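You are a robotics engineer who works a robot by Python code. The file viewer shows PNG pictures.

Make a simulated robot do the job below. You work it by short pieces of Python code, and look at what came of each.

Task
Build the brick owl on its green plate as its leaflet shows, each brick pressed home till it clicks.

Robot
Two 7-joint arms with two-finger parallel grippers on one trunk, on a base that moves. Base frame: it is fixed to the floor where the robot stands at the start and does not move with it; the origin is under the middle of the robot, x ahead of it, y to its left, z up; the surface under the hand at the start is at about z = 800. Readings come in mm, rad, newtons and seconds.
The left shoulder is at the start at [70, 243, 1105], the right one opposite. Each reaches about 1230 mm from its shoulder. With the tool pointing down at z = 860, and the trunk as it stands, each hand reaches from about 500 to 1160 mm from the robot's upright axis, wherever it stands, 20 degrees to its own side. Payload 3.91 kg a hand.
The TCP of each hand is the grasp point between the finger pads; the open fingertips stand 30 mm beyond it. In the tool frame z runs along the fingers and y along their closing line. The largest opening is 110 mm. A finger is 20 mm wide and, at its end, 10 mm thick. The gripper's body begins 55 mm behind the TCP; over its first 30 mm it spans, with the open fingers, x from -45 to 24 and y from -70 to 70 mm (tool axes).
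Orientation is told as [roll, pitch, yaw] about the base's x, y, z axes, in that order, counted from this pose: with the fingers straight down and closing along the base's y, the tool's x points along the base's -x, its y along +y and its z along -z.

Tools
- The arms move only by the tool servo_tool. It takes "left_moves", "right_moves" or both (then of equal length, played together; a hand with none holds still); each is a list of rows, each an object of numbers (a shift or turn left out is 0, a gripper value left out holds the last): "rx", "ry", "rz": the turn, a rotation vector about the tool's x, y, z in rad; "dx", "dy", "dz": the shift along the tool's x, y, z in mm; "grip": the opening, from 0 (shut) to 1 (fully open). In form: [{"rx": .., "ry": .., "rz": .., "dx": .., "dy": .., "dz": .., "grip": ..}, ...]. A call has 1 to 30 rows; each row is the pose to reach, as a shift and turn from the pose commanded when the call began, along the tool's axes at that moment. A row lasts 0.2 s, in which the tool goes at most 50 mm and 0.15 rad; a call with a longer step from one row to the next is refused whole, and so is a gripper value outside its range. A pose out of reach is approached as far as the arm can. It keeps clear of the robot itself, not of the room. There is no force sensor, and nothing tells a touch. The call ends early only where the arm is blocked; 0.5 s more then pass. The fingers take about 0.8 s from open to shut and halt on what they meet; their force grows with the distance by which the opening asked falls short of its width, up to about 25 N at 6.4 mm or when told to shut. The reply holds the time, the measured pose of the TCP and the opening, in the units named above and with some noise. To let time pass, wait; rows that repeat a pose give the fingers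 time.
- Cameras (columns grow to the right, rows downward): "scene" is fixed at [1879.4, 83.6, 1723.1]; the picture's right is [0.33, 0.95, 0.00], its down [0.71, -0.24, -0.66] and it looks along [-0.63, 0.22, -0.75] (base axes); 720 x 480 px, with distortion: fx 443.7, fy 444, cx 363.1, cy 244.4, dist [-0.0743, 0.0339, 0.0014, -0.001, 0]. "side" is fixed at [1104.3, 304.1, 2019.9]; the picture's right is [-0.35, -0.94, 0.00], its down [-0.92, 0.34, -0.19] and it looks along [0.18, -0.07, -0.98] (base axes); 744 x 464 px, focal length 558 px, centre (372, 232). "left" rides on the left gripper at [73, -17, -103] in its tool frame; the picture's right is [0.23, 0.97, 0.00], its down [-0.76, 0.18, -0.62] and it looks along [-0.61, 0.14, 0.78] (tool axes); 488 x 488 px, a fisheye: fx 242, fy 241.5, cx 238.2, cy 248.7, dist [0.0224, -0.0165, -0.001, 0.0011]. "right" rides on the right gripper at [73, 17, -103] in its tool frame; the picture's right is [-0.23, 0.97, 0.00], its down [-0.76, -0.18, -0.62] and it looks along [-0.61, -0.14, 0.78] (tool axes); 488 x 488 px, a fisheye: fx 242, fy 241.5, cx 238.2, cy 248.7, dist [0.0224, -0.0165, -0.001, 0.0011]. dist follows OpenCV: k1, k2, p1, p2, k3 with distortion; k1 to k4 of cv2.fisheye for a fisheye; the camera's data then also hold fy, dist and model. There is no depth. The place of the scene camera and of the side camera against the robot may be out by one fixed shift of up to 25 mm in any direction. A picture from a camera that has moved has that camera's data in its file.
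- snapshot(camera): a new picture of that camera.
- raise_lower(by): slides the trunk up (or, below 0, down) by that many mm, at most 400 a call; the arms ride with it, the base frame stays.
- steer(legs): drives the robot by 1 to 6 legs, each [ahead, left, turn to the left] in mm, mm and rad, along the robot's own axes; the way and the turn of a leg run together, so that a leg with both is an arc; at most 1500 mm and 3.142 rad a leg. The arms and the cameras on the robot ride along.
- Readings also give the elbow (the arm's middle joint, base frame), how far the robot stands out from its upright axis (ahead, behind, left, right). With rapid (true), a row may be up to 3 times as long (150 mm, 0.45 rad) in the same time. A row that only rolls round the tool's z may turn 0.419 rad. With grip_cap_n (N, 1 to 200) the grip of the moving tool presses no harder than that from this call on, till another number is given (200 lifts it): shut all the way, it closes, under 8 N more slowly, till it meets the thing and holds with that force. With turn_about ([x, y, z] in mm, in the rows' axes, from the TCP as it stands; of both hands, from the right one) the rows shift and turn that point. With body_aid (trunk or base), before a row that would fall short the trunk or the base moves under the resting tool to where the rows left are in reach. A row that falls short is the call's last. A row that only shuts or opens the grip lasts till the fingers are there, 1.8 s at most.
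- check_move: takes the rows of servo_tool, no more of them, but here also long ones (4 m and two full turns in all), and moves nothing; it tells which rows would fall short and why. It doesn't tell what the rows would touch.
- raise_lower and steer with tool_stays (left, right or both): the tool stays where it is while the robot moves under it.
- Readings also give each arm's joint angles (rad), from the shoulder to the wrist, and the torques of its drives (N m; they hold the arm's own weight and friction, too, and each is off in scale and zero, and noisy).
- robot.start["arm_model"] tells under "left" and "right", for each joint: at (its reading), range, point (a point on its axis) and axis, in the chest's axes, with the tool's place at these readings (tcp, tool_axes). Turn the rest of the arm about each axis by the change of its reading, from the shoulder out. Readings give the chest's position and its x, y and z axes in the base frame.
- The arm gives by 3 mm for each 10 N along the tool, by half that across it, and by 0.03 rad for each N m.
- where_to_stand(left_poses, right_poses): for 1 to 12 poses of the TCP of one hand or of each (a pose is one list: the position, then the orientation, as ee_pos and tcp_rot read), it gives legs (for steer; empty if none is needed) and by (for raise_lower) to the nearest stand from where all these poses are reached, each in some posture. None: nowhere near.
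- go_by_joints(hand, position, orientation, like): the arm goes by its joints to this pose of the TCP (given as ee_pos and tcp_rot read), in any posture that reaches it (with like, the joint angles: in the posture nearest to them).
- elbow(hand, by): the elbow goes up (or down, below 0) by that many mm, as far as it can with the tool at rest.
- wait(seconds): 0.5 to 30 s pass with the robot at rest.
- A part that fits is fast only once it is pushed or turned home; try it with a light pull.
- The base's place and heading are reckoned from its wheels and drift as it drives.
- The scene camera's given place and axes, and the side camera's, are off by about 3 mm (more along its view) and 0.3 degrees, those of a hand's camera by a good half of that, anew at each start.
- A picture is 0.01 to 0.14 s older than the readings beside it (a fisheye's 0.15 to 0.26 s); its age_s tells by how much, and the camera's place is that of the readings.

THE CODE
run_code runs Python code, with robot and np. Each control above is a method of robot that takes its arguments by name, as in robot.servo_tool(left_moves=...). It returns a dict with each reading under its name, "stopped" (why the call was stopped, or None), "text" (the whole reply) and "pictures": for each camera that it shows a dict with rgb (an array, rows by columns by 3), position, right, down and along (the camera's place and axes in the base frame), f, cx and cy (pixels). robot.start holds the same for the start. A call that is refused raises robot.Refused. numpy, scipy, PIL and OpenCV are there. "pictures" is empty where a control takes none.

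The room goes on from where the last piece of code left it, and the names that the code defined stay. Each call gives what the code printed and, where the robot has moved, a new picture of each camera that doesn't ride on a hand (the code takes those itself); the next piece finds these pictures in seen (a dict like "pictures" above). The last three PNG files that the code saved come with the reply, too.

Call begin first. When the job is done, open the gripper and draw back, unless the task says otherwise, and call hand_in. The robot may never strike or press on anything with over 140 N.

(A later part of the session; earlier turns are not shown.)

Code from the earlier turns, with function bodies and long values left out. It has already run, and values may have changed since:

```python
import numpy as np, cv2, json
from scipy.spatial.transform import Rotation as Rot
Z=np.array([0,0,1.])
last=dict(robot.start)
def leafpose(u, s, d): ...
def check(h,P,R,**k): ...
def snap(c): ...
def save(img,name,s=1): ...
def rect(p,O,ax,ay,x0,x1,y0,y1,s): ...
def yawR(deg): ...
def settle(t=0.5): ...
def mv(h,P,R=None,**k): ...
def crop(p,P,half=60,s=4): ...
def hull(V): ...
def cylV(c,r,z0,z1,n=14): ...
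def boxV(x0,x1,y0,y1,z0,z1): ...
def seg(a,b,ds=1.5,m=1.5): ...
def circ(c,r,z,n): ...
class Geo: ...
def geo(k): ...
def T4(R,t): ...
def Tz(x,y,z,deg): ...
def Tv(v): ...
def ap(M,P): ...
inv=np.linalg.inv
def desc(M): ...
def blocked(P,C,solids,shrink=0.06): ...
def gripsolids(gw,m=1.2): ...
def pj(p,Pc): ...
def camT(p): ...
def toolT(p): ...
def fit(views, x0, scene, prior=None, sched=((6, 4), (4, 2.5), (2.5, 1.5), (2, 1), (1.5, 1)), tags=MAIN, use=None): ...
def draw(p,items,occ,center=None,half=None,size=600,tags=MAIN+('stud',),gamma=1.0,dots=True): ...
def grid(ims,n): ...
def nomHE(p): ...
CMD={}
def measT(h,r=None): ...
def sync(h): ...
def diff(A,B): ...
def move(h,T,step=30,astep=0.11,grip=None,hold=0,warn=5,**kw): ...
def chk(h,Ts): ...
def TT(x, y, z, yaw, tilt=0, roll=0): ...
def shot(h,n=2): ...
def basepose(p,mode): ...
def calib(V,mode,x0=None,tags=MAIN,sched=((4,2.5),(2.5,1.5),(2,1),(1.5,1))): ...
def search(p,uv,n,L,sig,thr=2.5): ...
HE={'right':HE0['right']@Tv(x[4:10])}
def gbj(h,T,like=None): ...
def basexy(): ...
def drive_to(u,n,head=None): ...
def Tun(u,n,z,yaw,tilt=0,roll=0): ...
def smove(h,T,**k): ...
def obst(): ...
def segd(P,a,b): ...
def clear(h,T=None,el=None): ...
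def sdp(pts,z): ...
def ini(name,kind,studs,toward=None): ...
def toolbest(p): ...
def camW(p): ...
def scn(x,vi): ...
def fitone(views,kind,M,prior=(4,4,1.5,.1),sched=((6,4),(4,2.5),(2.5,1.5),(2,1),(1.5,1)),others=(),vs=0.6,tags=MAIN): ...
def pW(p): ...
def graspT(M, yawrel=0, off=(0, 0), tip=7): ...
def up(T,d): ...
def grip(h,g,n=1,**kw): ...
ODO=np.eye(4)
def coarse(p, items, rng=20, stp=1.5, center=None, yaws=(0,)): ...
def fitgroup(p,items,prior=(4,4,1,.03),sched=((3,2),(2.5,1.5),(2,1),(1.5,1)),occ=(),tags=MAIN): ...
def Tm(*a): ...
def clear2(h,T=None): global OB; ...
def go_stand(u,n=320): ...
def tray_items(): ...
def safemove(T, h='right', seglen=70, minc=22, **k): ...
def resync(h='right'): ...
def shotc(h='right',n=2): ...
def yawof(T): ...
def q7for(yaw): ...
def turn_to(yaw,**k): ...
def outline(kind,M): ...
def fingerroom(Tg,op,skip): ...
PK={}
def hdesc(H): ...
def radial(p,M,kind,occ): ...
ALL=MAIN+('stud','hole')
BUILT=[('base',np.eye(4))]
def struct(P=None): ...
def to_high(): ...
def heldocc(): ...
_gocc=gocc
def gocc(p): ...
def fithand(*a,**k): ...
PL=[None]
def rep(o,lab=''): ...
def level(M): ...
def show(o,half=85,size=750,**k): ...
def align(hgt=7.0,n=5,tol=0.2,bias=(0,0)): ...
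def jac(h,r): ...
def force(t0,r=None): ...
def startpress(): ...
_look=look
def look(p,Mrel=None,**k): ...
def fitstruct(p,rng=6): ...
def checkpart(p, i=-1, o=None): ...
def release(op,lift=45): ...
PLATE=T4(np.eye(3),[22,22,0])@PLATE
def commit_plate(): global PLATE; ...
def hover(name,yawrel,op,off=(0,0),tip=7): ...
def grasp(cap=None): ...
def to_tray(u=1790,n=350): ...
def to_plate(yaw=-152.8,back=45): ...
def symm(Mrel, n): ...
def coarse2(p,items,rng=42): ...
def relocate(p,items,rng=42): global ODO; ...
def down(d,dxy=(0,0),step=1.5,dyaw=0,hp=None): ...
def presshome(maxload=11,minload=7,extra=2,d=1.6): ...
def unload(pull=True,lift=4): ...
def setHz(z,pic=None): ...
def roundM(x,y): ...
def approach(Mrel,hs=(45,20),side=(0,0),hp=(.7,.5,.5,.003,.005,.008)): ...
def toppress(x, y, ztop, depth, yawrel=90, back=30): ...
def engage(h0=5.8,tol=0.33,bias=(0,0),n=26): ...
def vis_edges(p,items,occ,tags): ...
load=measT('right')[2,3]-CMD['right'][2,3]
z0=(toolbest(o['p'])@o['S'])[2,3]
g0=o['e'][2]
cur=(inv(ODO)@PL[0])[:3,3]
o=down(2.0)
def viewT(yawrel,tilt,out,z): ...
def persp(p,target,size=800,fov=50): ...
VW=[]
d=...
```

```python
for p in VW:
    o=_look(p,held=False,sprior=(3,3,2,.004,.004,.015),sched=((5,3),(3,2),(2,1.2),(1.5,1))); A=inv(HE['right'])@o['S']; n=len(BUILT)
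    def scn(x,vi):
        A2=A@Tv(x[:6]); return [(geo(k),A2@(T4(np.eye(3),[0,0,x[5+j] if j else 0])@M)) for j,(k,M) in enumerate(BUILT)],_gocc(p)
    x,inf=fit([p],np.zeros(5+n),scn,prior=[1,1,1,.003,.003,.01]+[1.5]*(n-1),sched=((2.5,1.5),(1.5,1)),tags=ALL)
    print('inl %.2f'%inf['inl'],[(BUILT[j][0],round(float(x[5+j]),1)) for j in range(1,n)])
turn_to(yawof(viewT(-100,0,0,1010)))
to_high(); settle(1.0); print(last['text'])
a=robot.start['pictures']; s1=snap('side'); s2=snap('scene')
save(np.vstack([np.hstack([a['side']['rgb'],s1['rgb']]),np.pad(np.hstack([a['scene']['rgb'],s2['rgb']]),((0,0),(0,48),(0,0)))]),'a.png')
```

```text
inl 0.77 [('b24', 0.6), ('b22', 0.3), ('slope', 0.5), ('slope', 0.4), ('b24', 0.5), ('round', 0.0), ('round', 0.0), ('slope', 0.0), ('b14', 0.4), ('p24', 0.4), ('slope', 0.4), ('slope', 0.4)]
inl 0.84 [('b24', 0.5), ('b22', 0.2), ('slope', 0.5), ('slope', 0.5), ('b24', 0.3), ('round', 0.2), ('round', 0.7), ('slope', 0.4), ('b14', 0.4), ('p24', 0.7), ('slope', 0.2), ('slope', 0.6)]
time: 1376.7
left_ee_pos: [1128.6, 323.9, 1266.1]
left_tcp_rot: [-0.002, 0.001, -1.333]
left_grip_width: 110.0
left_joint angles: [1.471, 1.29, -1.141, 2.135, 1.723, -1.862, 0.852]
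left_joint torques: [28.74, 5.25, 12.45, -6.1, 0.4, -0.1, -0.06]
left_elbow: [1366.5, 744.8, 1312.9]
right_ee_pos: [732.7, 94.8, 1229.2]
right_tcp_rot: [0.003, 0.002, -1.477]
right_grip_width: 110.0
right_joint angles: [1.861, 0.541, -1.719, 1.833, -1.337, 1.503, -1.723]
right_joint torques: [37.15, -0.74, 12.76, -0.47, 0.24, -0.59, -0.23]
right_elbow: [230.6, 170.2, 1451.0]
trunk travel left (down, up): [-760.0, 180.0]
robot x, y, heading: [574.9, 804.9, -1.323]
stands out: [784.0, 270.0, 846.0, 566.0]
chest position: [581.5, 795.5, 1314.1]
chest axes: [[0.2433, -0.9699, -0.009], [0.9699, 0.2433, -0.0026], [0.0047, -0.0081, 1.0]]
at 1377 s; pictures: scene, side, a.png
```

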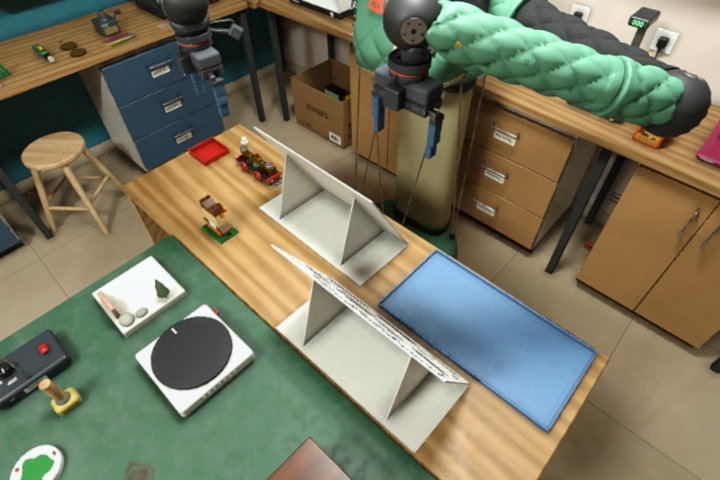

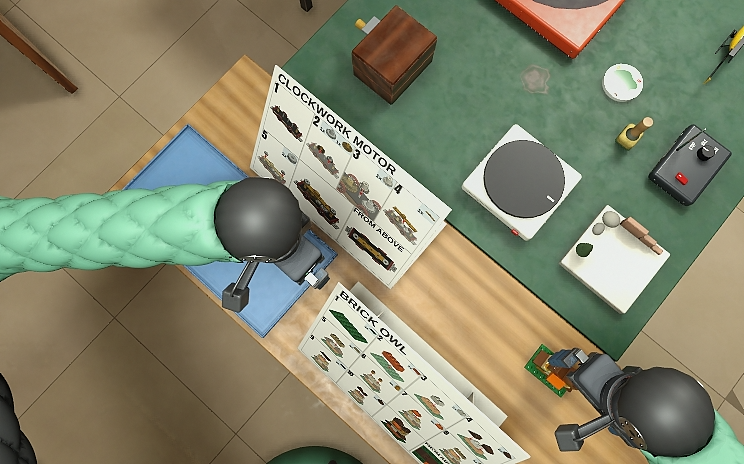

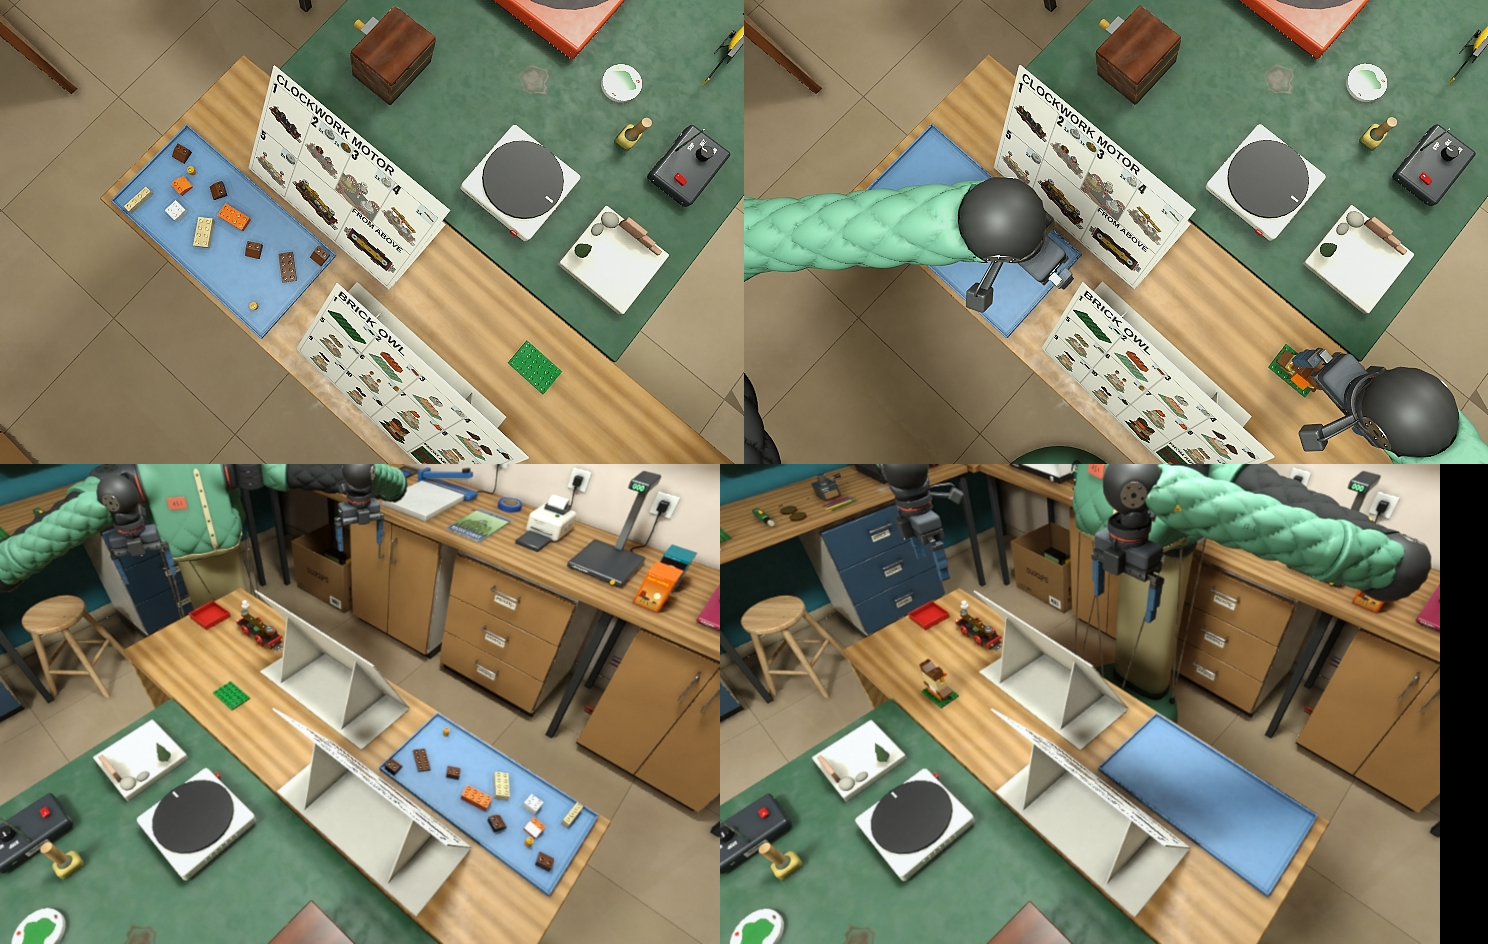

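Request:
hand_in()

```text
Handed in.
```

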